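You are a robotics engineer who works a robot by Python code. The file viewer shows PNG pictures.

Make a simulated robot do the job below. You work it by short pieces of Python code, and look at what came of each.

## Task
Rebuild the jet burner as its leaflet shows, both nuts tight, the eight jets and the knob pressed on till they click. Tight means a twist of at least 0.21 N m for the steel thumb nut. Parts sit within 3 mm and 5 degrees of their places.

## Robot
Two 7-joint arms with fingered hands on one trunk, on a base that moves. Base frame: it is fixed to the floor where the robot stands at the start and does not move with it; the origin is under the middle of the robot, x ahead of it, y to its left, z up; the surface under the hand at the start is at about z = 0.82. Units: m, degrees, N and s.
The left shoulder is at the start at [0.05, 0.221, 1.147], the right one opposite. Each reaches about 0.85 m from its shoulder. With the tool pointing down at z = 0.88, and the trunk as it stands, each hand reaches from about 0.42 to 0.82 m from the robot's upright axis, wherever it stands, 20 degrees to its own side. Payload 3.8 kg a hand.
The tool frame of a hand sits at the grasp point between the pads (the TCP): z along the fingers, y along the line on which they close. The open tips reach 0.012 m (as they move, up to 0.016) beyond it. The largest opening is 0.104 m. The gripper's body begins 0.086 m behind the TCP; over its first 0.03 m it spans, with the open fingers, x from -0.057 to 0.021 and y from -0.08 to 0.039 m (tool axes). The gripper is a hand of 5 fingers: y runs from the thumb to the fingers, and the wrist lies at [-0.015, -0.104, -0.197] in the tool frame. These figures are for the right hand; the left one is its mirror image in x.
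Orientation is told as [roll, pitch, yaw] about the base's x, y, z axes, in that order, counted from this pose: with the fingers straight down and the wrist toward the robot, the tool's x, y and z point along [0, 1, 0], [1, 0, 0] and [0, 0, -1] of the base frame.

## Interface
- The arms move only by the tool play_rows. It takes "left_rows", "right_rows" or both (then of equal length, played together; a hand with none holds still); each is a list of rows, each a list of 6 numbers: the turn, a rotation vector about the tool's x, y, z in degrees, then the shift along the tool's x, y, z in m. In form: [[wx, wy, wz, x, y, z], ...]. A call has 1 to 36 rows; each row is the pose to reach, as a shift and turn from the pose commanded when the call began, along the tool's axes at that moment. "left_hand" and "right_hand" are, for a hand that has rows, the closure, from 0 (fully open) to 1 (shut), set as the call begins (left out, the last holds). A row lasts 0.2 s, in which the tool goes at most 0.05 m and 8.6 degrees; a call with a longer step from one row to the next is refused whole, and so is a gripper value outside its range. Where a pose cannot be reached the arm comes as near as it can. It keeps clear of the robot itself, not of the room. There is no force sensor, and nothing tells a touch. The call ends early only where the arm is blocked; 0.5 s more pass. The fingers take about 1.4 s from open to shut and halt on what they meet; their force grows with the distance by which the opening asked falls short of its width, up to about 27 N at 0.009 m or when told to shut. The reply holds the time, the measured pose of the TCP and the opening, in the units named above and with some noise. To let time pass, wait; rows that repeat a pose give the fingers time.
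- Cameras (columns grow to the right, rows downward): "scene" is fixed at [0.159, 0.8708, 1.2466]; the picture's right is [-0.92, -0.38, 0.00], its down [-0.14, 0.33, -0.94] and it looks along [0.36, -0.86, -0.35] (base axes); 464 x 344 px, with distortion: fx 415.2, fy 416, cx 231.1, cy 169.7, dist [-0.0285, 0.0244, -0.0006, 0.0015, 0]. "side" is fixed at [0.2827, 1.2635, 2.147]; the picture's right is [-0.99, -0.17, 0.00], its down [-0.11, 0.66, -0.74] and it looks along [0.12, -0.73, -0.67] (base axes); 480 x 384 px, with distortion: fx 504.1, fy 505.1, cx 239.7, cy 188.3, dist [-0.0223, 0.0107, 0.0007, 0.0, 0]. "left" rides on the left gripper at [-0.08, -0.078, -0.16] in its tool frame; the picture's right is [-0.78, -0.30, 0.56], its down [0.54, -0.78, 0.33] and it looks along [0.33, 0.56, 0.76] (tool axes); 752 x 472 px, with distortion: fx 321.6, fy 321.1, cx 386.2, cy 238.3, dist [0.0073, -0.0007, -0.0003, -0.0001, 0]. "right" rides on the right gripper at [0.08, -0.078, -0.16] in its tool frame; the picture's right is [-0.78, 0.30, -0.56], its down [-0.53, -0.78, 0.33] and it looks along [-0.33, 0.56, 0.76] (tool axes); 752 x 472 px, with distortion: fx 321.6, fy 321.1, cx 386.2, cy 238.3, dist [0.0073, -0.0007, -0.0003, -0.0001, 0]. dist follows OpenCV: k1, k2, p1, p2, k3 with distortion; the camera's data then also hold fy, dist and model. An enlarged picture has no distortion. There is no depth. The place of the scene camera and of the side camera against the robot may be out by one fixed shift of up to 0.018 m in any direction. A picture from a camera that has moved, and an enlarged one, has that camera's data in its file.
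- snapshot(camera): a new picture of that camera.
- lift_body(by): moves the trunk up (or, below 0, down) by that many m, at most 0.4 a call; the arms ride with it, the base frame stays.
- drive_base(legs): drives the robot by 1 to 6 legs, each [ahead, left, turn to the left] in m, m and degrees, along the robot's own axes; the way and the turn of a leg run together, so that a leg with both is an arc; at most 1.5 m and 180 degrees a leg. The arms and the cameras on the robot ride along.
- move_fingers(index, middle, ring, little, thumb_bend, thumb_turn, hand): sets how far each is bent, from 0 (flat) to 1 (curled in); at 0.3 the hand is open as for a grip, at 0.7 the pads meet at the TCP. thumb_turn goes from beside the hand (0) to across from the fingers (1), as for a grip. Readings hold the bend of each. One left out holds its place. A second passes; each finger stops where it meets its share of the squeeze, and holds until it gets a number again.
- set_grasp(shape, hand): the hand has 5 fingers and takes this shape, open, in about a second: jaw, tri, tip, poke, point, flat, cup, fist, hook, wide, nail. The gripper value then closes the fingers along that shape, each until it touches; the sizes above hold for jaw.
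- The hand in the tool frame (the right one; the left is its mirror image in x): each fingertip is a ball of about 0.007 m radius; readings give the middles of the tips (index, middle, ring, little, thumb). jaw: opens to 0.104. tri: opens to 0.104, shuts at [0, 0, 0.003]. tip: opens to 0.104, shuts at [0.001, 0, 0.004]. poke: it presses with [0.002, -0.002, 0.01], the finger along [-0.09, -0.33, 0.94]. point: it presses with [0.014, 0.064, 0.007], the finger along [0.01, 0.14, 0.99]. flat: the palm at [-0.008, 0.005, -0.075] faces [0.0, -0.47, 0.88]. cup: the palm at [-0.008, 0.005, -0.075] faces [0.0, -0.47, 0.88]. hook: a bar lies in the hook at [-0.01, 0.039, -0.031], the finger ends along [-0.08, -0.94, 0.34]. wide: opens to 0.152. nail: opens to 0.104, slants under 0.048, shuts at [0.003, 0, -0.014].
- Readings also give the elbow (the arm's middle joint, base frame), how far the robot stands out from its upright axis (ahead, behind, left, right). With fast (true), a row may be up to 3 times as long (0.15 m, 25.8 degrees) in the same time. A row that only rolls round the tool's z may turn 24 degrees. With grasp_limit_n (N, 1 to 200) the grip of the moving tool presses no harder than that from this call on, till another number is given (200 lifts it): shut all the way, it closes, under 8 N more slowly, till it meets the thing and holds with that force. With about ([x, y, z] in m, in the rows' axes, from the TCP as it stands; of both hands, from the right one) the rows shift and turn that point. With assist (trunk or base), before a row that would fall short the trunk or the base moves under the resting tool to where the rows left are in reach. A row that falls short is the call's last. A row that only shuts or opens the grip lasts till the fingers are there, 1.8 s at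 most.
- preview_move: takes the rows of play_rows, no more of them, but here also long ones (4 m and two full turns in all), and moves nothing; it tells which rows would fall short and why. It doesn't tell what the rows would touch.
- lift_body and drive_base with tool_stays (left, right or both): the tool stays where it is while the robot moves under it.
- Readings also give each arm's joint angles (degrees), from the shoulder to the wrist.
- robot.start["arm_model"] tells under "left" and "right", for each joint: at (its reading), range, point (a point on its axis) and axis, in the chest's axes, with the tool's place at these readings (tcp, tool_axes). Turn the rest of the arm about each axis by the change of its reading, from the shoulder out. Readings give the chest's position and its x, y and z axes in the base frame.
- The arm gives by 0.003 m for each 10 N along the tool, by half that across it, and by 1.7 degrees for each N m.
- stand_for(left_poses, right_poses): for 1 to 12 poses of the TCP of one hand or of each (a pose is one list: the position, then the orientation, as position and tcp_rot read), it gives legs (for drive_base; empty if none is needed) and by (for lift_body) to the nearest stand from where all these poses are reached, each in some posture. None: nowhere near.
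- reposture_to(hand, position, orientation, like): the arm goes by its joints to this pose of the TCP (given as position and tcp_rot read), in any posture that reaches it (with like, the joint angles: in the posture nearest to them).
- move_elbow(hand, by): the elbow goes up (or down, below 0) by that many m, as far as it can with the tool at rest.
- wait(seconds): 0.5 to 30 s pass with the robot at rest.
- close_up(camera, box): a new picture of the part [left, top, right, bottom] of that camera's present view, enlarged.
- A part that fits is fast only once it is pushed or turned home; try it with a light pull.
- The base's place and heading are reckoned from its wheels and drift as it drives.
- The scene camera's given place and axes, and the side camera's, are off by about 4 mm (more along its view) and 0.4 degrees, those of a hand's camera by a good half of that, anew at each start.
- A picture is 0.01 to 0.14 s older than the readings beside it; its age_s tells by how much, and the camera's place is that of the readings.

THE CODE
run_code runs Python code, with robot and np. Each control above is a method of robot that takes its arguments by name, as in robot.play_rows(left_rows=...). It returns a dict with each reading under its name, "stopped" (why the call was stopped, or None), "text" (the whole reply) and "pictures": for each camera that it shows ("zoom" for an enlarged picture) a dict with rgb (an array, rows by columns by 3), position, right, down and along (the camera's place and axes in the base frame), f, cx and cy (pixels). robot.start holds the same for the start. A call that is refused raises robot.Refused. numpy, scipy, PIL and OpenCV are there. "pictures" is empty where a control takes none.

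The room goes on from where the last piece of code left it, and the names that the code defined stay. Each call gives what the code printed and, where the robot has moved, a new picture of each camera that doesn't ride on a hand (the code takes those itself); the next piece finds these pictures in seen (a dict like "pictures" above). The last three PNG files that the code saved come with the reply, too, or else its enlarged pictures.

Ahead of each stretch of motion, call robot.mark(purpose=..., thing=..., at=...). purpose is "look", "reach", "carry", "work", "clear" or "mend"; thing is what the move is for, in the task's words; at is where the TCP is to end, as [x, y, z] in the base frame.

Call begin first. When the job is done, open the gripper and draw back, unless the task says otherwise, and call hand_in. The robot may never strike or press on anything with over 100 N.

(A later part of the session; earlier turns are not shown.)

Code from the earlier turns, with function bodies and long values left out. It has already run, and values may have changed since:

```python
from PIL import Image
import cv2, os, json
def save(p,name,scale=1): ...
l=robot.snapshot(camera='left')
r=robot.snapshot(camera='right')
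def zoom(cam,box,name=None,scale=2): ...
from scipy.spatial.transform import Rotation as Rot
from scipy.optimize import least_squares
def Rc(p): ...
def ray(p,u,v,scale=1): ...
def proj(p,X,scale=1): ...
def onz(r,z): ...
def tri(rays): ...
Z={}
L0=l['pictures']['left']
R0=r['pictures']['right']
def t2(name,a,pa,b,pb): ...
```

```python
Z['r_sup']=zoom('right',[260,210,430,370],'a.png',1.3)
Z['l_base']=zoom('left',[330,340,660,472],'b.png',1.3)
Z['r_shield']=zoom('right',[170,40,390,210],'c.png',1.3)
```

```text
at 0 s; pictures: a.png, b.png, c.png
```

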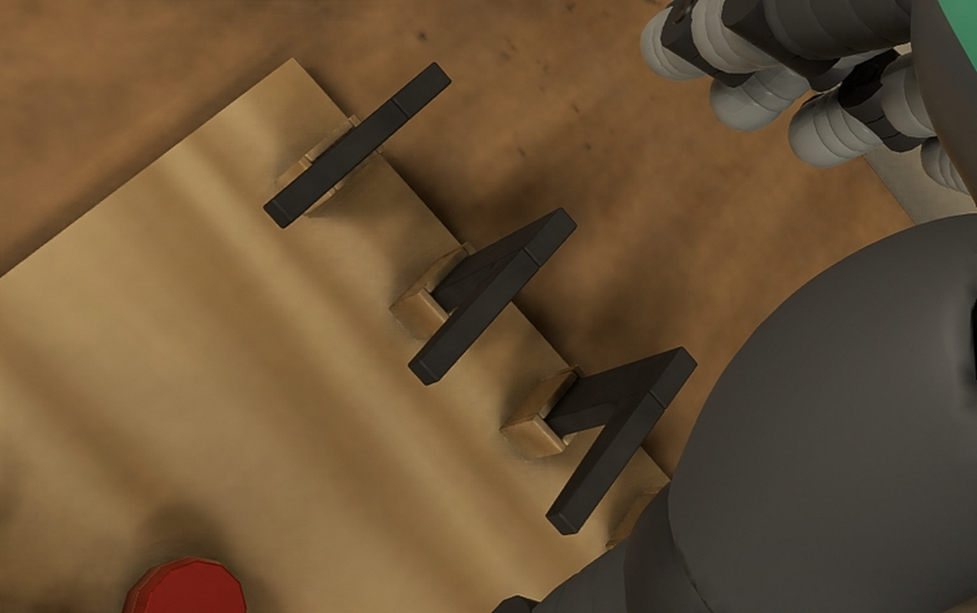

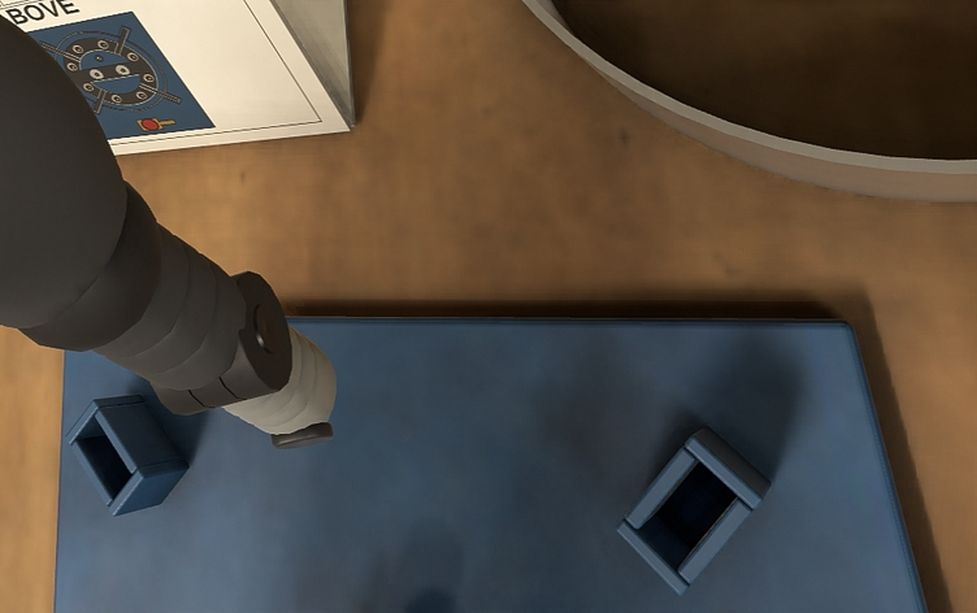

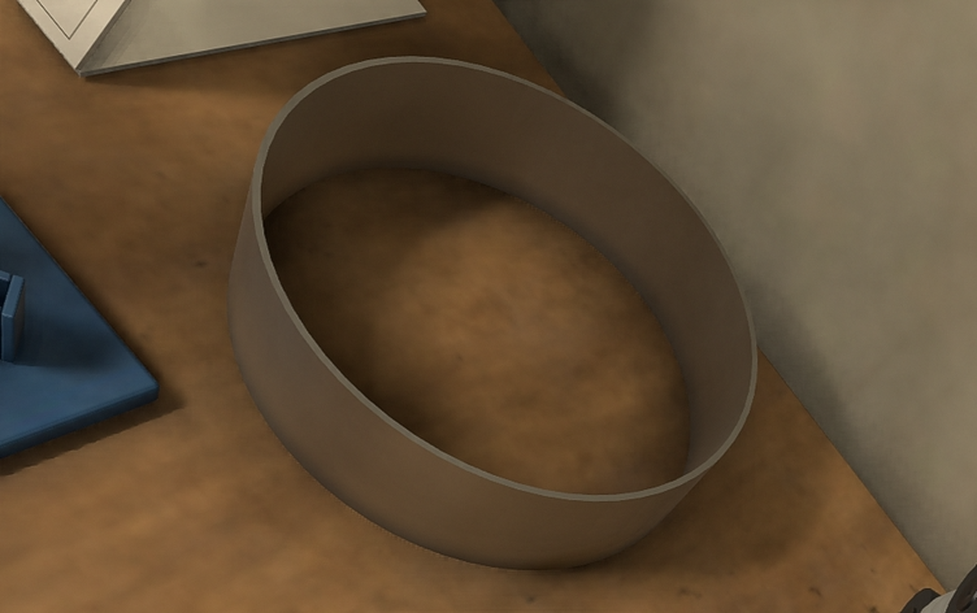

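```python
OBS=[]  # (cam, meta, uv(native of that picture), point, sigma_px, shot id)
def meta(p): return {k:v for k,v in p.items() if k!='rgb'}
def ob(cam,p,pts,scale=1,sig=1.0,shot='s0'):
    for n,(u,v) in pts.items():
        OBS.append(dict(cam=cam,p=meta(p),uv=np.array([(u+0.5)/scale-0.5,(v+0.5)/scale-0.5]),n=n,sig=sig,shot=shot))
s13=1.299
ob('scene',Z['sc_base'],dict(studL=(381,204),studR=(463,172),ign=(362,223),spin=(689,327),cNL=(556,536),cFL=(42,301),cNR=(885,322),kNL=(447,359),kFL=(162,243),kFR=(402,148),kNR=(678,239)),2)
ob('side',Z['sd_base'],dict(studL=(401,283),studR=(469,200),ign=(359,257),spin=(742,408),cNL=(654,693),cFL=(24,408),cNR=(921,298),kNL=(514,494),kFL=(157,336),kFR=(363,99),cFR=(331,63)),2)
ob('scene',Z['sc_ring'],dict(rh1=(564,239),rh2=(370,347),rs0=(599,96),rs1=(373,99),rs2=(187,187),rs3=(147,327),rs4=(311,438),rs5=(586,434),rs6=(773,318),rs7=(764,179)),2,0.7)
ob('side',Z['sd_ring'],dict(rh1=(526,309),rh2=(418,458),rs0=(511,152),rs1=(322,192),rs2=(215,328),rs3=(257,491),rs4=(432,580),rs5=(632,537),rs6=(733,390),rs7=(679,232)),2,0.7)
ob('scene',Z['sc_tray'],dict(tNL=(611,571),tNR=(872,405),tFL=(27,424),igtip=(612,218),w2=(762,377),n2=(650,364),knob=(498,388),j0=(586,449),j1=(631,423),j2=(674,400),j3=(714,378),j4=(489,428),j5=(537,403),j6=(580,381),j7=(622,359)),2)
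ob('side',Z['sd_tray'],dict(tNL=(605,711),tNR=(836,349),igtip=(576,175),w2=(729,336),w1=(693,390),n2=(616,330),n1=(548,382),knob=(476,429),j0=(576,582),j1=(614,526),j2=(652,470),j3=(688,417),j4=(482,551),j5=(520,495),j6=(559,441),j7=(596,388)),2)
ob('right',Z['r_jets'],dict(tNL=(22,248),j0=(214,231),j1=(340,348),j2=(461,461),j3=(578,571),j4=(374,99),j5=(487,210),j6=(596,317),j7=(702,420),n1=(802,373),n2=(884,520),knob=(713,216)),s13)
ob('right',Z['r_nuts'],dict(igtip=(744,461)),s13)
ob('right',Z['r_sup'],dict(tFL=(293,58)),s13)
ob('right',Z['r_base'],dict(ign=(86,197),kFR=(407,358),cFR=(575,449)),s13,1.5)
ob('left',Z['l_base'],dict(kFL=(104,456),kFR=(689,513),cFR=(850,320)),s13,2)
CAL={c:np.zeros(6) for c in ['scene','side','left','right']}
PTS={}
# corrections: fixed cams: world shift + world rotvec; hand cams: in the camera's own frame
def corr(cam,p,c=None,extra=None):
    c=CAL[cam] if c is None else c
    q=dict(p); R=Rc(p)
    if cam in('scene','side'):
        R2=R@Rot.from_rotvec(c[3:]).as_matrix().T; pos=np.array(p['position'])+c[:3]
    else:
        R2=Rot.from_rotvec(c[3:]).as_matrix().T@R; pos=np.array(p['position'])+R.T@c[:3]
    if extra is not None:
        R2=R2@Rot.from_rotvec(extra[3:]).as_matrix().T; pos=pos+extra[:3]
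    q['position']=pos; q['right'],q['down'],q['along']=R2
    return q
def bundle(cons=None,verbose=True):
    names=sorted({o['n'] for o in OBS}); 
    names=[n for n in names if len({(o['cam'],o['shot']) for o in OBS if o['n']==n})>1]
    obs=[o for o in OBS if o['n'] in names]
    X0=np.array([tri([ray(corr(o['cam'],o['p']),*o['uv']) for o in obs if o['n']==n])[0] for n in names])
    cams=list(CAL)
    def unpack(x): return {c:x[6*i:6*i+6] for i,c in enumerate(cams)},x[24:27],dict(zip(names,x[27:].reshape(-1,3)))
    def f(x):
        C,sh,P=unpack(x); res=[]; cache={}
        for o in obs:
            key=(o['cam'],o['p']['f'],o['p']['cx'],o['p']['cy'],tuple(o['p']['position']))
            if key not in cache: cache[key]=corr(o['cam'],o['p'],C[o['cam']])
            res+=list((proj(cache[key],P[o['n']])[0]-o['uv'])/o['sig'])
        for c in('scene','side'): res+=list((C[c][:3]-sh)/0.003)+list(C[c][3:]/np.radians(0.3))
        for c in('left','right'): res+=list(C[c][:3]/0.0015)+list(C[c][3:]/np.radians(0.17))
        res+=list(sh/0.01)
        if cons: res+=cons(P)
        return np.array(res)
    x0=np.concatenate([CAL[c] for c in cams]+[np.zeros(3),X0.ravel()])
    s=least_squares(f,x0,x_scale=0.001,loss='soft_l1',f_scale=2)
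    C,sh,P=unpack(s.x); CAL.update({k:v.copy() for k,v in C.items()}); PTS.update(P)
    r=s.fun[:2*len(obs)].reshape(-1,2)
    if verbose:
        for c in cams: print(c,C[c][:3]*1000,np.degrees(C[c][3:]))
        print('rms',np.sqrt((r**2).mean()))
        for o,e in zip(obs,r):
            if np.abs(e).max()>1.5: print('  res',o['cam'],o['n'],e)
    return P
def cons(P):
    res=[]
    for grp in (['j%d'%i for i in range(8)],['rs%d'%i for i in range(8)],['kNL','kFL','kFR'],['cNL','cFL','cNR','cFR'],['tNL','tNR','tFL'],['studL','studR'],['n1','n2'],['rh1','rh2']):
        z=np.array([P[g][2] for g in grp]); res+=list((z-z.mean())/0.0004)
    return res
P=bundle(cons)
for n in P: print(n,P[n])
```

```text
scene [4.3994 1.4904 3.7024] [ 0.1403  0.1433 -0.3372]
side [1.2782 2.1929 3.1946] [0.099  0.1021 0.0301]
left [-0.6271  1.2395  0.1301] [-0.0535 -0.0195  0.0699]
right [1.2007 0.1571 0.6816] [ 0.0315  0.196  -0.0434]
rms 0.22111109894532668
cFL [0.6279 0.0961 0.8331]
cFR [ 0.5289 -0.16    0.8331]
cNL [0.3243 0.2126 0.8331]
cNR [ 0.2249 -0.0436  0.8331]
ign [0.4878 0.0034 0.8633]
igtip [ 0.2688 -0.5398  0.9138]
j0 [ 0.2496 -0.2867  0.874 ]
j1 [ 0.2354 -0.329   0.874 ]
j2 [ 0.221  -0.3714  0.874 ]
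j3 [ 0.2065 -0.4139  0.8739]
j4 [ 0.292 -0.301  0.874]
j5 [ 0.2776 -0.3434  0.874 ]
j6 [ 0.2632 -0.3856  0.874 ]
j7 [ 0.2489 -0.4281  0.874 ]
kFL [0.5697 0.0723 0.8658]
kFR [ 0.5029 -0.1022  0.8657]
kNL [0.3958 0.1396 0.8656]
knob [ 0.3014 -0.4071  0.8595]
n1 [ 0.2708 -0.4597  0.8505]
n2 [ 0.2411 -0.5062  0.8505]
rh1 [0.4436 0.3116 0.8439]
rh2 [0.4665 0.371  0.8438]
rs0 [0.4569 0.2616 0.8555]
rs1 [0.5124 0.2866 0.8556]
rs2 [0.5346 0.343  0.8556]
rs3 [0.5099 0.3984 0.8556]
rs4 [0.4531 0.42   0.8555]
rs5 [0.3976 0.3956 0.8554]
rs6 [0.3755 0.339  0.8555]
rs7 [0.4002 0.2834 0.8556]
spin [0.3016 0.0747 0.8692]
studL [0.4611 0.0474 0.8944]
studR [ 0.438  -0.011   0.8943]
tFL [ 0.5121 -0.3446  0.8341]
tNL [ 0.2311 -0.2494  0.8342]
tNR [ 0.136  -0.5312  0.8342]
w2 [ 0.188  -0.5146  0.8475]
at 0 s; pictures: none, as the robot has not moved
```

```python
SZ={'scene':(464,344),'side':(480,384),'left':(752,472),'right':(752,472)}
def snap(cam): return robot.snapshot(camera=cam)['pictures'][cam]
def look(cam,X,mag=6,base=None):
    if base is None: base=snap(cam)
    u,v=proj(corr(cam,base),X)[0]; W,H=SZ[cam]; w,h=W/mag/2,H/mag/2
    u=np.clip(u,w,W-w); v=np.clip(v,h,H-h)
    p=robot.close_up(camera=cam,box=[int(round(u-w)),int(round(v-h)),int(round(u+w)),int(round(v+h))])['pictures']['zoom']
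    p['cam']=cam
    return p
def circ(c,r,z=None,n=48):
    t=np.linspace(0,2*np.pi,n+1); z=c[2] if z is None else z
    return np.stack([c[0]+r*np.cos(t),c[1]+r*np.sin(t),np.full_like(t,z)],1)
def show(p,name,curves=(),pts=(),scale=None,gamma=1.0,cam=None):
    cam=cam or p['cam']
    if scale is None: scale=2 if cam in('scene','side') else 1.25
    a=p['rgb']
    if gamma!=1: a=(255*(a/255.)**gamma).astype(np.uint8)
    a=cv2.resize(a,None,fx=scale,fy=scale,interpolation=cv2.INTER_CUBIC).copy()
    q=corr(cam,p)
    cols=[(0,255,255),(255,0,255),(255,255,0),(0,255,0),(255,80,80)]
    for i,c in enumerate(curves):
        uv=proj(q,c,scale); cv2.polylines(a,[np.round(uv*16).astype(np.int32)],False,cols[i%5],1,cv2.LINE_AA,4)
    for X in pts:
        u,v=proj(q,X,scale)[0]; cv2.drawMarker(a,(int(round(u)),int(round(v))),(255,0,0),cv2.MARKER_CROSS,9,1)
    Image.fromarray(a).save(name); return a
def W(p,u,v,z=None,scale=None,cam=None):
    cam=cam or p['cam']
    if scale is None: scale=2 if cam in('scene','side') else 1.25
    r=ray(corr(cam,p),u,v,scale)
    return r if z is None else onz(r,z)
def vert(p,u,v,X,scale=None):
    # the point of the pixel's ray on the upright plane through X facing the camera: (sideways offset, z)
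    o,d=W(p,u,v,None,scale); n=np.array(X,float)-o; n[2]=0; n/=np.linalg.norm(n)
    t=((np.array(X)-o)@n)/(d@n); Y=o+t*d
    return round(float((Y-X)@np.array([n[1],-n[0],0])),4),round(float(Y[2]),4)
A1=look('scene',(PTS['studL']+PTS['studR'])/2-[0,0,0.03]); show(A1,'a.png',gamma=0.7)
A2=look('scene',PTS['n1']+[-0.02,0,0.01]); show(A2,'b.png',gamma=0.7)
A3=look('side',PTS['n1']+[-0.0,0,0.01]); show(A3,'c.png',gamma=0.7)
```

```text
at 0 s; pictures: a.png, b.png, c.png
```

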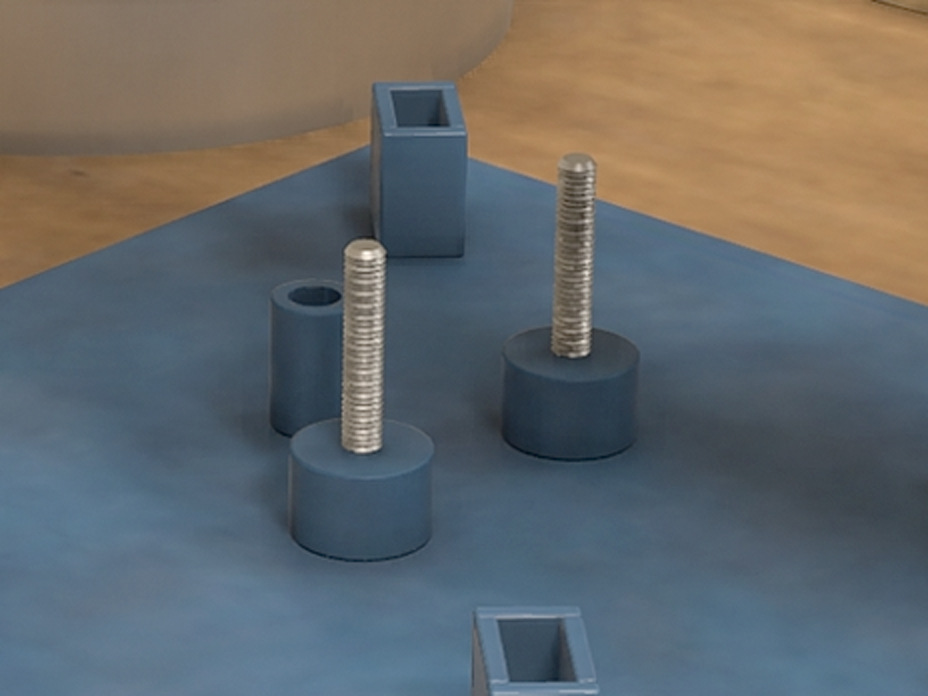

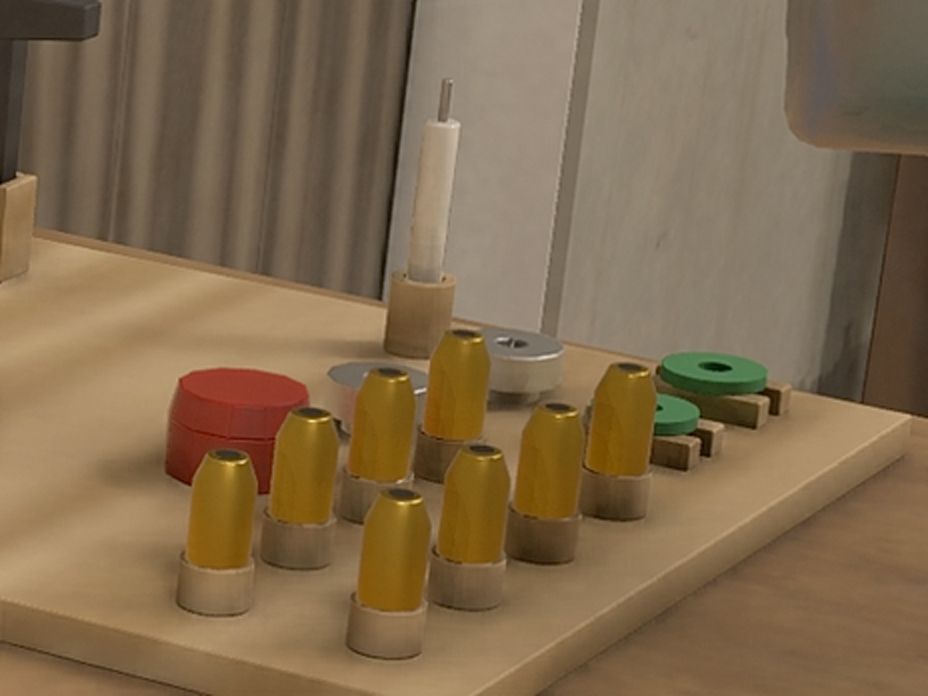

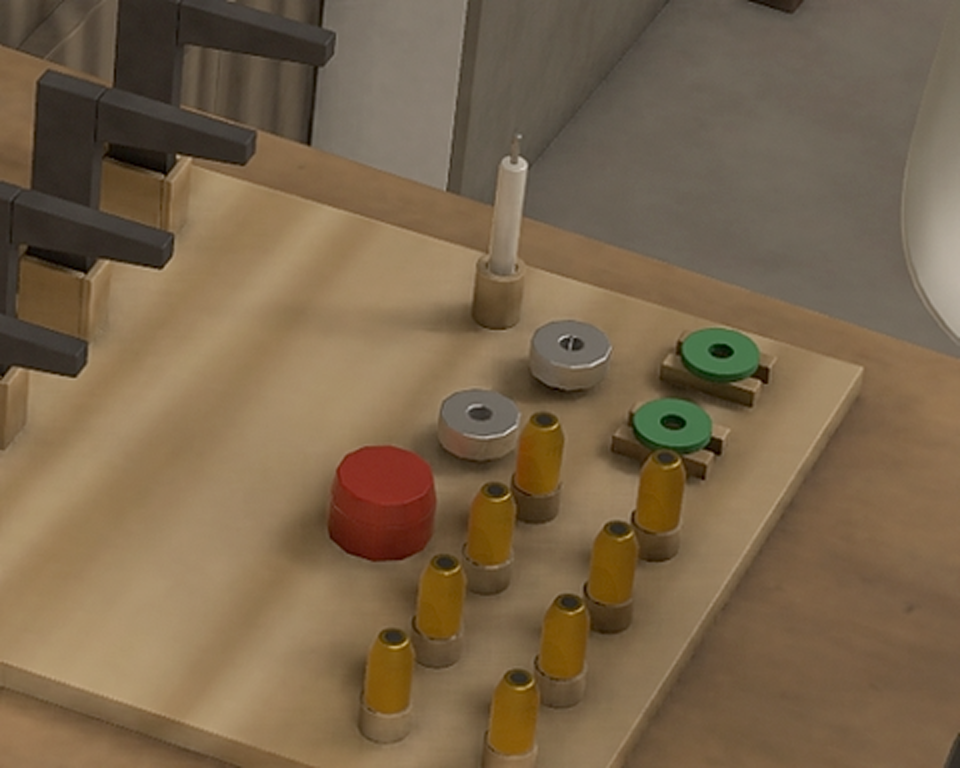

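```python
S=PTS['studL']
print('stud top',vert(A1,365,246,S),'L/R',vert(A1,344,300,S),vert(A1,385,300,S),'boss top c',vert(A1,362,446,S),'boss L/R',vert(A1,289,450,S),vert(A1,434,450,S),'boss bot',vert(A1,360,531,S))
S=PTS['ign']; print('ign sock',vert(A1,314,296,S),vert(A1,271,298,S),vert(A1,289,296,S))
S=PTS['n2']; print('nut2',vert(A2,511,343,S),vert(A2,565,346,S),vert(A2,563,379,S),vert(A2,498,343,S),vert(A2,528,343,S))
print('nut2 side',vert(A3,529,346,S),vert(A3,612,346,S),vert(A3,559,344,S),vert(A3,584,344,S))
S=PTS['w2']; print('w2',vert(A2,714,367,S),vert(A2,661,366,S),vert(A2,767,369,S),vert(A2,767,380,S),vert(A2,697,367,S),vert(A2,731,367,S))
S=PTS['j0']; print('jet',vert(A2,401,494,S),vert(A2,365,530,S),vert(A2,431,530,S),vert(A2,357,597,S),vert(A2,423,600,S),vert(A2,349,602,S),vert(A2,428,606,S),vert(A2,346,643,S),vert(A2,378,494,S))
S=PTS['igtip']; print('ign',vert(A2,447,79,S),vert(A2,423,123,S),vert(A2,460,124,S),vert(A2,391,278,S),vert(A2,456,280,S),vert(A2,385,346,S))
S=PTS['knob']; print('knob',vert(A2,178,386,S),vert(A2,309,390,S),vert(A2,168,420,S),vert(A2,165,468,S))
PTS['w1']=W(A3,673,422,PTS['w2'][2]); print(PTS['w1'], W(A3,721,351,PTS['w2'][2]))
B1=look('scene',PTS['rs4']+[-0.0,-0.02,-0.01]); show(B1,'a.png',gamma=0.6)
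B2=look('scene',PTS['spin']+[0.03,0.02,-0.01]); show(B2,'b.png',gamma=0.7)
B3=look('scene',[0.44,-0.42,0.89]); show(B3,'c.png',gamma=0.7)
```

```text
stud top (0.0003, 0.8945) L/R (-0.0036, 0.8833) (0.0042, 0.8835) boss top c (0.0003, 0.853) boss L/R (-0.0137, 0.8519) (0.0142, 0.8524) boss bot (0.0002, 0.835)
ign sock (0.0004, 0.863) (-0.0083, 0.8624) (-0.0047, 0.8629)
nut2 (-0.0001, 0.8498) (0.0141, 0.8504) (0.0147, 0.8409) (-0.0035, 0.8495) (0.0044, 0.8503)
nut2 side (-0.015, 0.8468) (0.0142, 0.851) (-0.0045, 0.8492) (0.0043, 0.8504)
w2 (0.0001, 0.8468) (-0.0136, 0.8455) (0.0137, 0.8478) (0.0141, 0.8447) (-0.0043, 0.8463) (0.0044, 0.8473)
jet (0.0003, 0.8737) (-0.0069, 0.8639) (0.008, 0.8655) (-0.007, 0.8469) (0.0081, 0.8478) (-0.0087, 0.8454) (0.0094, 0.8464) (-0.0083, 0.8349) (-0.0049, 0.8732)
ign (0.0001, 0.9144) (-0.0049, 0.9013) (0.005, 0.9018) (-0.0088, 0.8555) (0.0089, 0.8566) (-0.0083, 0.8353)
knob (-0.0162, 0.8576) (0.0171, 0.8595) (-0.0179, 0.848) (-0.0175, 0.8346)
[ 0.2033 -0.4694  0.8475] [ 0.188  -0.5142  0.8475]
at 0 s; pictures: a.png, b.png, c.png
```

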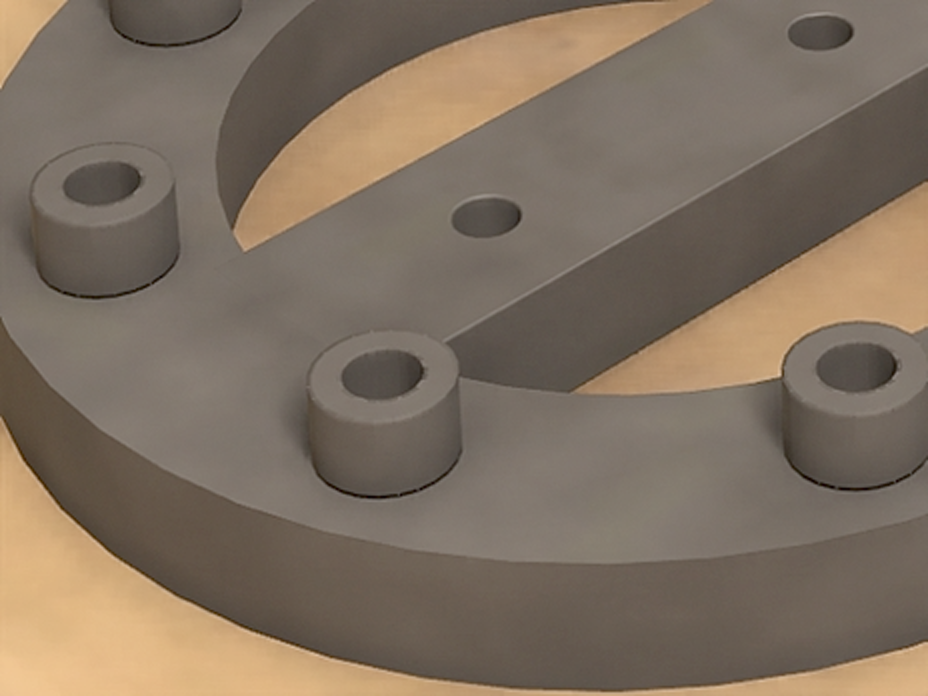

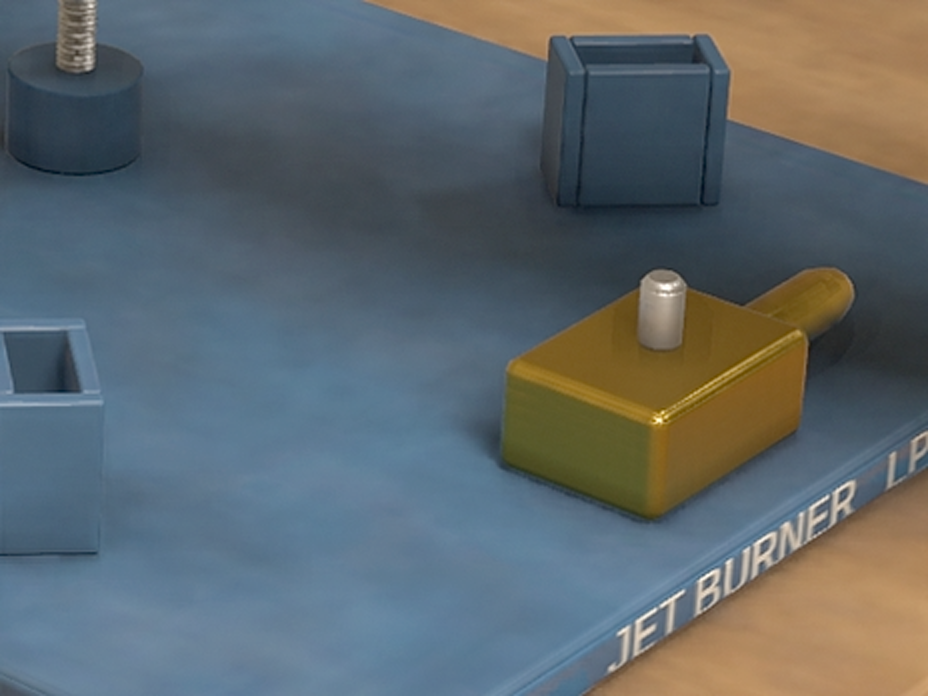

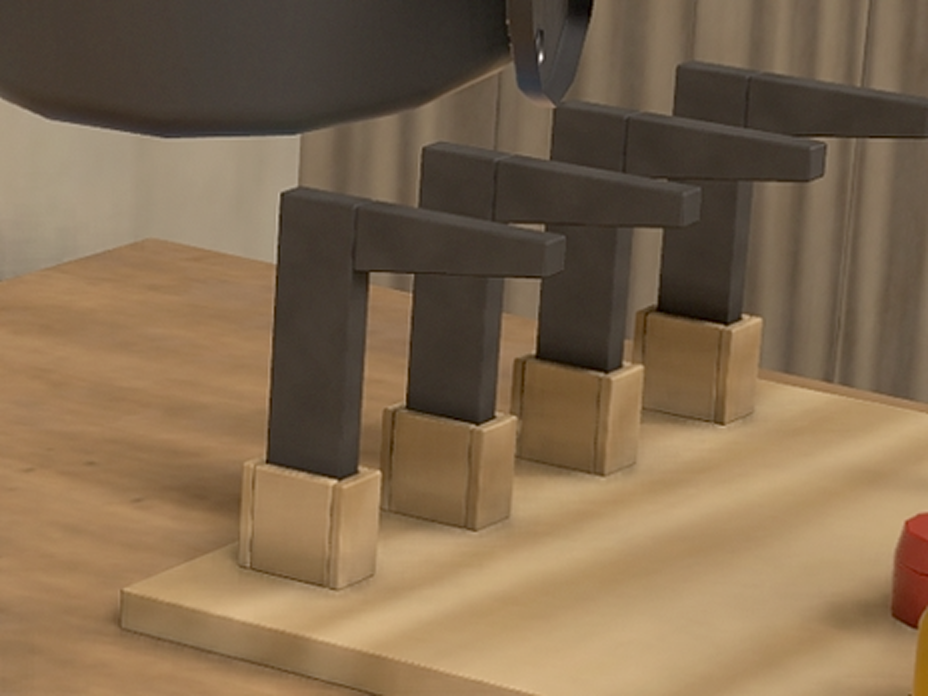

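```python
S=PTS['rs4']; print('rs4',vert(B1,383,373,S),vert(B1,342,373,S),vert(B1,424,373,S),vert(B1,307,378,S),vert(B1,460,378,S),vert(B1,387,452,S))
S=PTS['rh2']; print('rh2',vert(B1,486,216,S),vert(B1,452,216,S),vert(B1,521,216,S))
RC=np.mean([PTS['rs%d'%i] for i in range(8)],0); print('ring c',RC,[round(np.linalg.norm(PTS['rs%d'%i]-RC),4) for i in range(8)],[round(np.degrees(np.arctan2(*(PTS['rs%d'%i]-RC)[[1,0]])),1) for i in range(8)])
d=PTS['rh2']-PTS['rh1']; print('holes',np.linalg.norm(d),np.degrees(np.arctan2(d[1],d[0])),(PTS['rh2']+PTS['rh1'])/2)
d=PTS['studL']-PTS['studR']; print('studs',np.linalg.norm(d),np.degrees(np.arctan2(d[1],d[0])),(PTS['studL']+PTS['studR'])/2)
for uv in [(600,563),(217,140),(620,394),(300,221),(444,342),(800,137)]:
    X=W(B1,*uv,0.8438); print(uv,X,np.linalg.norm((X-RC)[:2]), np.cross((PTS['rh2']-PTS['rh1'])[:2]/0.0637,(X-RC)[:2]))
X=W(B1,600,563,0.8438); print('ring bottom',vert(B1,603,690,X))
S=PTS['spin']; print('spin',vert(B2,663,277,S),vert(B2,640,300,S),vert(B2,685,300,S),vert(B2,660,339,S))
# arm model
AM=robot.start['arm_model']
def fk_chest(h,q):
    m=AM[h]; R=np.eye(3); t=np.zeros(3); pts=[]; axs=[]
    for i in range(7):
        a=np.array(m['axis'][i]); a/=np.linalg.norm(a); p=np.array(m['point'][i])
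        pts.append(R@p+t); axs.append(R@a)
        Ri=Rot.from_rotvec(a*np.radians(q[i]-m['at'][i])).as_matrix()
        t=t+R@(p-Ri@p); R=R@Ri
    T=np.array(m['tool_axes']).T; u,s,vt=np.linalg.svd(T); T=u@vt
    return R@np.array(m['tcp'])+t,R@T,np.array(pts),np.array(axs)
R00=np.array([[0,1,0],[1,0,0],[0,0,-1.]]).T
def RM(rpy): return Rot.from_euler('xyz',rpy,degrees=True).as_matrix()@R00
def RPY(R): return Rot.from_matrix(R@R00.T).as_euler('xyz',degrees=True)
ST=robot.start
CP=np.array(ST['chest position']); CA=np.array(ST['chest axes']).T
for h in('left','right'):
    p,R,_,_=fk_chest(h,ST[h+'_joint angles']); print(CA@p+CP,RPY(CA@R))
for pos in [[0.25,-0.287,0.86],[0.2,-0.47,0.85],[0.45,0.02,0.89],[0.30,0.075,0.87],[0.37,0.02,0.9]]:
    for yaw in(-20,-110,70):
        s=robot.stand_for(right_poses=[pos+[0,0,yaw]]); print(pos,yaw,s['text'].replace('\n',' | ')[:200])
```

```text
rs4 (-0.0001, 0.8553) (-0.0053, 0.856) (0.0051, 0.8546) (-0.0097, 0.8558) (0.0096, 0.8533) (-0.0002, 0.8431)
rh2 (0.0001, 0.8438) (-0.0046, 0.8442) (0.0049, 0.8432)
ring c [0.455  0.341  0.8555] [np.float64(0.0794), np.float64(0.079), np.float64(0.0796), np.float64(0.0795), np.float64(0.0791), np.float64(0.0793), np.float64(0.0795), np.float64(0.0795)] [np.float64(-88.6), np.float64(-43.4), np.float64(1.4), np.float64(46.3), np.float64(91.4), np.float64(136.5), np.float64(-178.6), np.float64(-133.6)]
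holes 0.06359033023196407 68.93810418270168 [0.4551 0.3413 0.8438]
studs 0.06280378978251602 68.44383775532876 [0.4496 0.0182 0.8944]
(600, 563) [0.4171 0.4298 0.8438] 0.09656291589201108 0.06720274349543573
(217, 140) [0.5107 0.3695 0.8438] 0.06257318480421784 -0.04163445989170374
(620, 394) [0.4306 0.3989 0.8438] 0.06285435444213973 0.04351763436689233
(300, 221) [0.4896 0.3818 0.8438] 0.05349546874361946 -0.017555998119864222
(444, 342) [0.4575 0.398  0.8438] 0.05708073699060553 0.018122506105877123
(800, 137) [0.4344 0.3373 0.8438] 0.020972092016451796 0.017910193629764475
ring bottom (-0.0004, 0.8243)
spin (0.0004, 0.8693) (-0.0033, 0.8644) (0.0045, 0.8653) (0.0007, 0.8572)
[ 0.609  -0.0848  1.0188] [-0.0585 -0.0077  0.1572]
[ 0.324  -0.377   1.1485] [-0.1003  0.022  -0.0042]
[0.25, -0.287, 0.86] -20 legs: [] | by: 0.2
[0.25, -0.287, 0.86] -110 legs: [] | by: 0.1
[0.25, -0.287, 0.86] 70 legs: [] | by: 0.0
[0.2, -0.47, 0.85] -20 legs: [] | by: 0.0
[0.2, -0.47, 0.85] -110 legs: [] | by: 0.1
[0.2, -0.47, 0.85] 70 legs: [] | by: 0.0
[0.45, 0.02, 0.89] -20 legs: [] | by: 0.0
[0.45, 0.02, 0.89] -110 legs: [[0.0, 0.0, 15.0]] | by: 0.0
[0.45, 0.02, 0.89] 70 legs: [] | by: 0.0
[0.3, 0.075, 0.87] -20 legs: [] | by: 0.0
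[0.3, 0.075, 0.87] -110 legs: [] | by: 0.0
[0.3, 0.075, 0.87] 70 legs: [] | by: 0.0
[0.37, 0.02, 0.9] -20 legs: [] | by: 0.0
[0.37, 0.02, 0.9] -110 legs: [] | by: 0.0
[0.37, 0.02, 0.9] 70 legs: [] | by: 0.0
at 0 s; pictures: scene, side
```

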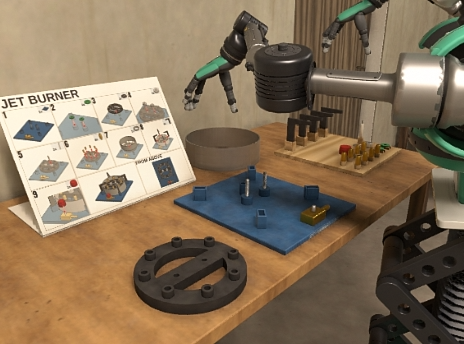

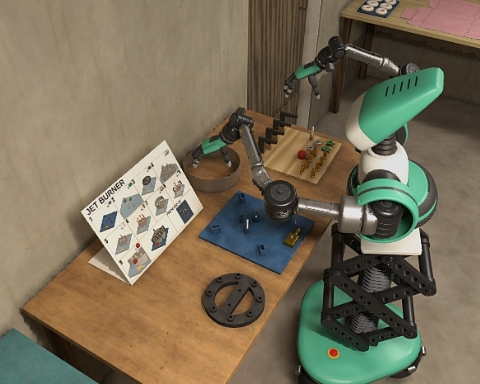

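```python
import time
def rodr(a,t):
    K=np.array([[0,-a[2],a[1]],[a[2],0,-a[0]],[-a[1],a[0],0]]); return np.eye(3)+np.sin(t)*K+(1-np.cos(t))*K@K
_M={}
for h in AM:
    m=AM[h]; T=np.array(m['tool_axes']).T; u,s,vt=np.linalg.svd(T)
    _M[h]=dict(ax=np.array(m['axis'])/np.linalg.norm(m['axis'],axis=1)[:,None],pt=np.array(m['point']),at=np.array(m['at']),T=u@vt,tcp=np.array(m['tcp']),rng=np.array(m['range']))
def fk(h,q,cp=None,ca=None):
    cp=CP if cp is None else cp; ca=CA if ca is None else ca
    m=_M[h]; R=ca.copy(); t=cp.copy(); pts=np.zeros((7,3)); axs=np.zeros((7,3))
    for i in range(7):
        a=m['ax'][i]; p=m['pt'][i]; pts[i]=R@p+t; axs[i]=R@a
        Ri=rodr(a,np.radians(q[i]-m['at'][i])); t=t+R@(p-Ri@p); R=R@Ri
    return R@m['tcp']+t,R@m['T'],pts,axs
def ik(h,p,R,q0,cp=None,ca=None,it=60,center=0.0):
    q=np.array(q0,float); rng=_M[h]['rng']; mid=rng.mean(1); half=(rng[:,1]-rng[:,0])/2
    for k in range(it):
        pp,RR,pts,axs=fk(h,q,cp,ca)
        e=np.concatenate([p-pp,0.3*cv2.Rodrigues(R@RR.T)[0].ravel()])
        J=np.concatenate([np.cross(axs,pp-pts).T,0.3*axs.T])
        Ji=J.T@np.linalg.inv(J@J.T+1e-4*np.eye(6))
        dq=Ji@e
        if center and k<it-8:
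            mg=half-np.abs(q-mid); g=-np.sign(q-mid)*np.exp(-mg/12.)
            dq+=(np.eye(7)-Ji@J)@g*center
        n=np.abs(dq).max()
        if n>0.3: dq*=0.3/n
        q=np.clip(q+np.degrees(dq),rng[:,0],rng[:,1])
        if np.linalg.norm(e)<2e-4 and (not center or k>=it-8): break
    return q,np.linalg.norm(e),(half-np.abs(q-mid)).min()
def yawscan(h,pos,dz,q0,yaws,y0=0):
    cp=CP+[0,0,dz]; out={}
    qs,e,mg=ik(h,np.array(pos),RM([0,0,y0]),q0,cp,it=80,center=0.5)
    for sgn in(1,-1):
        q=qs
        for y in sorted([y for y in yaws if (y-y0)*sgn>=0],key=lambda y:abs(y-y0)):
            q,e,mg=ik(h,np.array(pos),RM([0,0,y]),q,cp,it=25,center=0.5)
            out[y]=(q,e,mg)
    return out
t0=time.time()
yaws=list(range(-120,181,20))
print(' '*22,' '.join('%4d'%y for y in yaws))
for dz in(0,0.1,0.2):
    for n,pos in dict(j0=[0.25,-0.287,0.86],w1=[0.203,-0.47,0.845],ig=[0.27,-0.54,0.89],stud=[0.461,0.047,0.89],spin=[0.30,0.075,0.87],sup=[0.47,-0.38,0.92],jn=[0.37,0.02,0.91]).items():
        o=yawscan('right',pos,dz,ST['right_joint angles'],yaws,y0=40)
        print('%4.1f %-16s'%(dz,n),' '.join('%4d'%o[y][2] if o[y][1]<1e-3 else '   .' for y in yaws))
print(time.time()-t0)
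```

```text
-120 -100  -80  -60  -40  -20    0   20   40   60   80  100  120  140  160  180
 0.0 j0                  .    .    .    .    .    .    .    .    .    .    5   10   13   15   16   12
 0.0 w1                  .    .    .    .    .    0    3    5   10   16   23   29   28   23   17    6
 0.0 ig                 18   13    8    7   10   10   12   16   22   29   28   19   12    7    6    .
 0.0 stud                .    4   11   17   22   24   27   30   31   35   43   50   39   29   20   12
 0.0 spin                .    .    .    0   11   17   15   10    8   10   14   21   29   38   35   27
 0.0 sup                 9   10   10   17   20   20   23   29   38   45   36   22   14    9    6    3
 0.0 jn                  .    .    4   11   23   19   13   10   10   13   20   28   37   35   27   21
 0.1 j0                  .    .    0    .    .    .    .    .    4    9   14   19   22   21   15   11
 0.1 w1                  .    .    .    .    5   12   18   18   22   28   30   35   33   25   16    7
 0.1 ig                 14    .    .    .    9   21   24   25   29   29   29   32   24   18    6    .
 0.1 stud                .    3   12   16   17   17   27   36   37   42   49   47   41   32   23   13
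 0.1 spin                .    .    .    .    5    9    9   19   17   18   23   29   37   43   35   28
 0.1 sup                13   14   17   27   25   25   28   34   43   44   42   31   21   15   12    6
 0.1 jn                  .    .    .    7   18   16   17   16   16   19   25   33   42   40   31   25
 0.2 j0                  .    2   10   14   12   11   13   16   20   25   30   34   37   39   35   29
 0.2 w1                  .    .    .    .    6   27    .    .    .    3    8   21   24   19   13    6
 0.2 ig                  .    .    .    .    0   19   15    9    9    5   12   24   21   11    2    .
 0.2 stud                .    0    9    9   15   25   37   44   48   49   47   42   34   23    .    .
 0.2 spin                .    .    0    5   13   19   26   33   31   33   37   43   44   38   31   23
 0.2 sup                15   17   23   34   36   36   39   45   51   42   44   35   25   19   12    0
 0.2 jn                  .    .    0    7   11   14   27   28   28   31   37   45   51   44   35   27
6.874361753463745
at 0 s; pictures: none, as the robot has not moved
```

```python
# shield rim from the right camera (outer edge of the top), checked in the fixed cameras
rim=[(415,57),(330,75),(275,118),(253,190),(268,280),(330,372),(420,447),(520,489),(610,501),(700,478),(750,405),(755,330),(720,240),(650,160),(560,95),(480,65)]
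L0['cam']='left'; R0['cam']='right'
rimL=[(481,205),(500,150),(560,95),(690,59),(500,268),(560,313),(660,334),(750,319)]
rimS=[(97,10),(130,40),(260,58),(400,38),(440,10)]
def fr(x):
    res=[]
    for p,cam,pts,s in((Z['r_shield'],'right',rim,s13),(L0,'left',rimL,1),(Z['sc_base'],'scene',rimS,2)):
        for uv in pts: res.append(np.linalg.norm((W(p,*uv,x[2],s,cam)-x[:3])[:2])-x[3])
    return np.array(res)
s=least_squares(fr,[0.65,-0.27,0.9,0.11],loss='soft_l1',f_scale=0.001); print(s.x,s.fun); SH=s.x
poses=[[0.25,-0.287,0.862,0,0,60],[0.203,-0.47,0.848,0,0,71],[0.188,-0.515,0.848,0,0,71],[0.241,-0.506,0.85,0,0,85],[0.269,-0.54,0.895,0,0,71],[0.461,0.047,0.89,0,0,-30],[0.461,0.047,0.89,0,0,160],[0.3,0.075,0.875,0,0,69],[0.329,-0.035,0.94,0,0,-66],[0.47,-0.38,0.94,0,0,-109],[0.57,0.072,0.94,0,0,114],[SH[0]-0.04,SH[1]-0.1,0.89,0,0,69]]
print(robot.stand_for(right_poses=poses)['text'])
print(robot.stand_for(right_poses=poses,left_poses=[[0.455,0.341,0.84,0,0,-21],[0.45,0.018,0.87,0,0,-21],[SH[0]+0.04,SH[1]+0.1,0.89,0,0,-111],[SH[0]-0.06,SH[1]+0.09,0.89,0,0,-55]])['text'])
```

```text
[ 0.647  -0.2489  0.8947  0.1131] [-0.0007 -0.0012 -0.0003 -0.0005  0.0008  0.0003  0.0007 -0.0001  0.0005  0.0022 -0.0001  0.0004  0.0003 -0.0019 -0.0002 -0.0003  0.0019  0.0003 -0.0008
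 -0.0005  0.0029  0.001   0.0003 -0.0007  0.0019  0.0011 -0.003  -0.0067 -0.0025]
legs: [[-0.075, 0.0, 0.0], [0.0, 0.0, 30.0]]
by: 0.0
legs: None
by: None
at 0 s; pictures: scene, side
```

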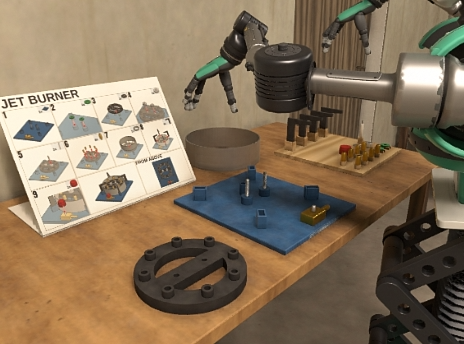

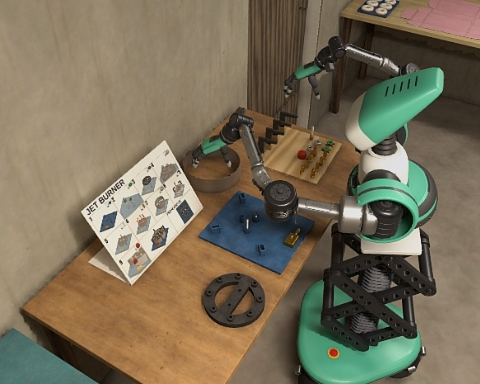

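```python
def sf(h,ps):
    s=robot.stand_for(**{h+'_poses':[list(map(float,p)) for p in ps]}); return (s['legs'],s['by'])
for p in poses: print(np.round(p,3),sf('right',[p]))
for p in [[0.455,0.341,0.84,0,0,-21],[0.45,0.018,0.87,0,0,-21],[SH[0]+0.04,SH[1]+0.1,0.89,0,0,-111],[SH[0]-0.06,SH[1]+0.09,0.89,0,0,-55],[SH[0]-0.03,SH[1]+0.105,0.89,0,0,-75],[0.329,-0.035,0.94,0,0,-66],[0.396,0.14,0.94,0,0,24],[0.396,0.14,0.94,0,0,-156],[0.3,0.075,0.875,0,0,-111],[0.3,0.075,0.875,0,0,69]]:
    print('L',np.round(p,3),sf('left',[p]))
for yaw in range(-60,200,20):
    print(yaw,sf('right',[[0.461,0.047,0.89,0,0,yaw],[0.438,-0.011,0.89,0,0,yaw]]),sf('right',[[0.25,-0.287,0.862,0,0,yaw]]),sf('right',[[0.241,-0.506,0.85,0,0,yaw]]))
```

```text
[ 0.25  -0.287  0.862  0.     0.    60.   ] ([], 0.1)
[ 0.203 -0.47   0.848  0.     0.    71.   ] ([], 0.0)
[ 0.188 -0.515  0.848  0.     0.    71.   ] ([], 0.0)
[ 0.241 -0.506  0.85   0.     0.    85.   ] ([], 0.0)
[ 0.269 -0.54   0.895  0.     0.    71.   ] ([], 0.0)
[  0.461   0.047   0.89    0.      0.    -30.   ] ([], 0.0)
[  0.461   0.047   0.89    0.      0.    160.   ] ([[0.075, 0.075, 0.0]], -0.1)
[ 0.3    0.075  0.875  0.     0.    69.   ] ([], 0.0)
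[  0.329  -0.035   0.94    0.      0.    -66.   ] ([], 0.0)
[   0.47   -0.38    0.94    0.      0.   -109.  ] ([], 0.0)
[  0.57    0.072   0.94    0.      0.    114.   ] ([[0.0, 0.0, 30.0]], 0.0)
[ 0.607 -0.349  0.89   0.     0.    69.   ] ([[0.075, 0.0, 0.0]], -0.1)
L [  0.455   0.341   0.84    0.      0.    -21.   ] ([], 0.0)
L [  0.45    0.018   0.87    0.      0.    -21.   ] ([], 0.0)
L [   0.687   -0.149    0.89     0.       0.    -111.   ] ([[0.075, -0.075, 0.0], [0.0, 0.0, -30.0]], -0.1)
L [  0.587  -0.159   0.89    0.      0.    -55.   ] ([[0.075, 0.0, 0.0]], -0.1)
L [  0.617  -0.144   0.89    0.      0.    -75.   ] ([[0.075, -0.075, 0.0]], -0.1)
L [  0.329  -0.035   0.94    0.      0.    -66.   ] ([], 0.0)
L [ 0.396  0.14   0.94   0.     0.    24.   ] ([], 0.0)
L [   0.396    0.14     0.94     0.       0.    -156.   ] ([], 0.0)
L [   0.3      0.075    0.875    0.       0.    -111.   ] ([], 0.0)
L [ 0.3    0.075  0.875  0.     0.    69.   ] ([], 0.0)
-60 ([], 0.0) ([], 0.1) ([], 0.0)
-40 ([], 0.0) ([], 0.2) ([], 0.0)
-20 ([], 0.0) ([], 0.2) ([], 0.0)
0 ([], 0.0) ([], 0.2) ([], 0.0)
20 ([], 0.0) ([], 0.1) ([], 0.0)
40 ([], 0.0) ([], 0.1) ([], 0.0)
60 ([], 0.0) ([], 0.1) ([], 0.0)
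80 ([], 0.0) ([], 0.0) ([], 0.0)
100 ([], 0.0) ([], 0.0) ([], 0.0)
120 ([], -0.2) ([], 0.0) ([], 0.0)
140 ([], -0.2) ([], 0.0) ([], 0.0)
160 ([[0.075, 0.075, 0.0]], -0.1) ([], 0.0) ([], 0.0)
180 ([[0.075, 0.15, 0.0]], 0.0) ([], 0.0) ([], 0.0)
at 0 s; pictures: scene, side
```

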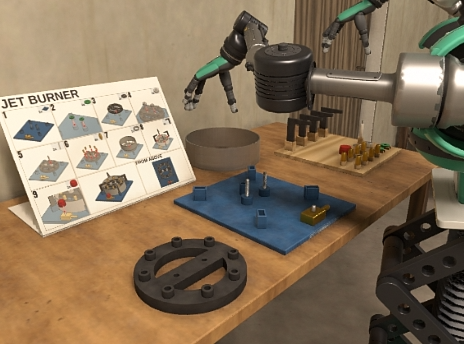

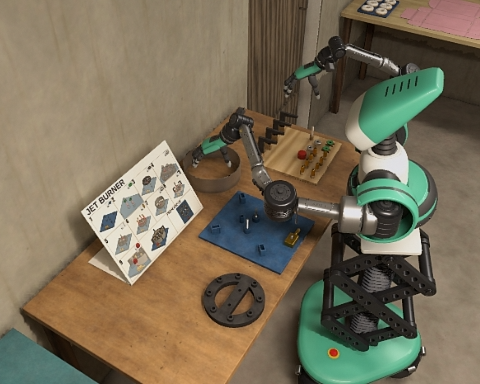

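```python
CMD={h:[np.array(ST[h+'_position']),RM(ST[h+'_tcp_rot'])] for h in('left','right')}
def rowof(h,p,R):
    p0,R0_=CMD[h]
    return [float(x) for x in np.concatenate([np.degrees(Rot.from_matrix(R0_.T@R).as_rotvec()),R0_.T@(np.array(p,float)-p0)])]
def Y(yaw): return RM([0,0,yaw])
def prev(h,poses):
    r=robot.preview_move(**{h+'_rows':[rowof(h,p,R) for p,R in poses]}); return r
r=prev('right',[([0.203,-0.47,0.92],Y(71)),([0.203,-0.47,0.848],Y(71)),([0.203,-0.47,0.95],Y(71)),([0.461,0.047,0.95],Y(71)),([0.461,0.047,0.89],Y(71))]+[([0.461,0.047,0.89],Y(y)) for y in (90,110,130,150,170)])
print(r['text']); print(r.keys())
r=prev('right',[([0.35,-0.2,0.98],Y(40)),([0.438,-0.011,0.89],Y(40))]+[([0.438,-0.011,0.89],Y(y)) for y in (20,0,-20,-40,-60,-80,-100)])
print(r['text'])
```

```text
every row is in reach
right fingertips at the last pose, as now bent (base frame): [[0.402, 0.052, 0.888], [0.404, 0.069, 0.887], [0.407, 0.085, 0.891], [0.412, 0.1, 0.91], [0.519, 0.037, 0.889]]
dict_keys(['stopped', 'text', 'every row is in reach', 'right fingertips at the last pose, as now bent (base frame)', 'pictures'])
right hand would fall short: row 1, 2 (row 1: joint 4 at its end (1 is at the shoulder); short by 0.111 m and 18.0 degrees; another posture of the arm reaches the last pose; with assist the robot looks for a place from which the rows are in reach)
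right fingertips at the last pose, as now bent (base frame): [[0.433, -0.069, 0.888], [0.417, -0.067, 0.887], [0.4, -0.064, 0.891], [0.385, -0.059, 0.91], [0.448, 0.048, 0.889]]
at 0 s; pictures: scene, side
```

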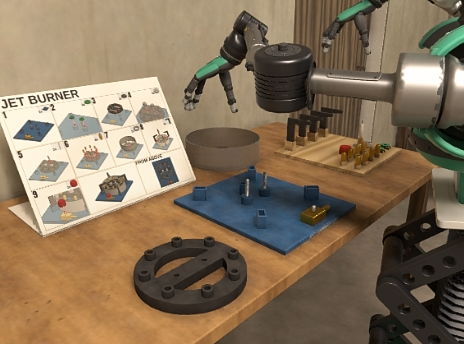

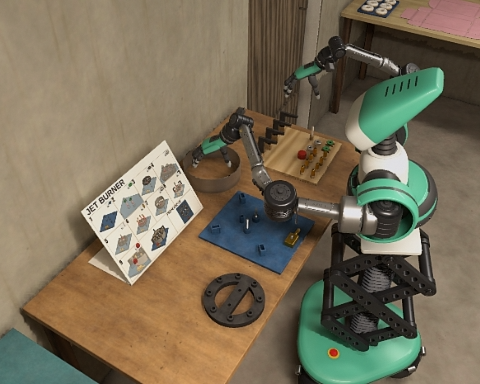

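```python
from scipy.spatial.transform import Slerp
LAST={'r':robot.start}
def dense(p0,R0_,wps,blend):
    P=[np.array(p0,float)]+[np.array(w[0],float) for w in wps]; Q=[Rot.from_matrix(R0_)]+[Rot.from_matrix(w[1]) for w in wps]
    n=len(P); sl=Slerp(np.arange(n),Rot.concatenate(Q))
    L=[max(np.linalg.norm(P[i+1]-P[i]),1e-6) for i in range(n-1)]
    bl=[0]+[(w[2] if len(w)>2 else blend) for w in wps[:-1]]+[0]
    V=np.array([np.r_[P[i],i] for i in range(n)]); out=[V[0]]
    for i in range(1,n):
        if i<n-1 and bl[i]>0:
            fa=min(bl[i]/L[i-1],0.5 if i>1 else 0.8); fb=min(bl[i]/L[i],0.5 if i<n-2 else 0.8)
            a=V[i]+(V[i-1]-V[i])*fa; b=V[i]+(V[i+1]-V[i])*fb; s=out[-1]
            out+=[s+(a-s)*t for t in np.linspace(0,1,60)[1:]]
            out+=[(1-t)**2*a+2*t*(1-t)*V[i]+t*t*b for t in np.linspace(0,1,40)[1:]]
        else:
            s=out[-1]; out+=[s+(V[i]-s)*t for t in np.linspace(0,1,60)[1:]]
    out=np.array(out); return out[:,:3],sl(np.clip(out[:,3],0,n-1))
def plan(h,wps,v=0.045,w=8.2,blend=0.05,a0=0.35,a1=0.25,n=None,start=None):
    p0,R0_=start or CMD[h]
    P,Q=dense(p0,R0_,wps,blend)
    ds=np.maximum(np.linalg.norm(np.diff(P,axis=0),axis=1)/v,np.degrees((Q[:-1].inv()*Q[1:]).magnitude())/w)+1e-9
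    s=np.r_[0,np.cumsum(ds)]; T=s[-1]
    def prof(N): return np.array([min(1,a0*(k+1),a1*(N-k)) for k in range(N)])
    N=1
    while prof(N).sum()<T: N+=1
    if n: N=max(N,n)
    st=np.cumsum(prof(N)); st=st/st[-1]*T
    pp=np.stack([np.interp(st,s,P[:,k]) for k in range(3)],1); RR=Slerp(s,Q)(np.clip(st,0,T)).as_matrix()
    return list(zip(pp,RR))
def state(r=None,hands=('right',)):
    r=r or LAST['r']
    for h in hands:
        p=np.array(r[h+'_position']); R=RM(r[h+'_tcp_rot'])
        print('t=%.1f'%r['time'],h,p,r[h+'_tcp_rot'],'dev mm',np.round((p-CMD[h][0])*1000,1),'deg',np.round(np.degrees(Rot.from_matrix(R@CMD[h][1].T).as_rotvec()),2),'w',r[h+'_width'])
def play(left=None,right=None,lh=None,rh=None,quiet=False,**kw):
    seq={h:list(s) for h,s in(('left',left),('right',right)) if s is not None}
    N=max(len(s) for s in seq.values())
    for h in seq: seq[h]+=[seq[h][-1]]*(N-len(seq[h]))
    for k in range(0,N,36):
        a={h+'_rows':[rowof(h,p,R) for p,R in seq[h][k:k+36]] for h in seq}
        if lh is not None and k==0: a['left_hand']=float(lh)
        if rh is not None and k==0: a['right_hand']=float(rh)
        r=robot.play_rows(**a,**kw); LAST['r']=r
        if r['stopped']:
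            print('STOPPED:',r['stopped']); print(r['text'])
            for h in seq: CMD[h]=[np.array(r[h+'_position']),RM(r[h+'_tcp_rot'])]
            raise RuntimeError('stopped')
        for h in seq: CMD[h]=[np.array(seq[h][min(k+35,N-1)][0],float),seq[h][min(k+35,N-1)][1]]
    if not quiet: state(r,tuple(seq))
    return r
def check(h,seq):
    r=robot.preview_move(**{h+'_rows':[rowof(h,p,R) for p,R in seq[:36]]})
    ok='every row is in reach' in r['text']
    if not ok: print(r['text'])
    return ok
def tips(h='right',r=None):
    r=r or LAST['r']; return np.array(r[h+'_position'])+np.array(r[h+'_fingertips'])@RM(r[h+'_tcp_rot']).T
def cl(width): return float(np.clip(1-width/0.104,0,1))
sc0=robot.start['pictures']['scene']; sc0['cam']='scene'
print('leaflet',W(sc0,43,237,0.823,1),W(sc0,196,180,0.823,1))
pr=plan('right',[([0.196,-0.492,0.93],Y(71))])
pl=plan('left',[([0.56,0.15,1.04],Y(-25)),([0.47,0.40,1.02],Y(-45))],blend=0.15)
print(len(pr),len(pl),check('right',pr),check('left',pl))
```

```text
leaflet [0.7969 0.3357 0.823 ] [ 0.6469 -0.0584  0.823 ]
12 14 True True
at 0 s; pictures: scene, side
```

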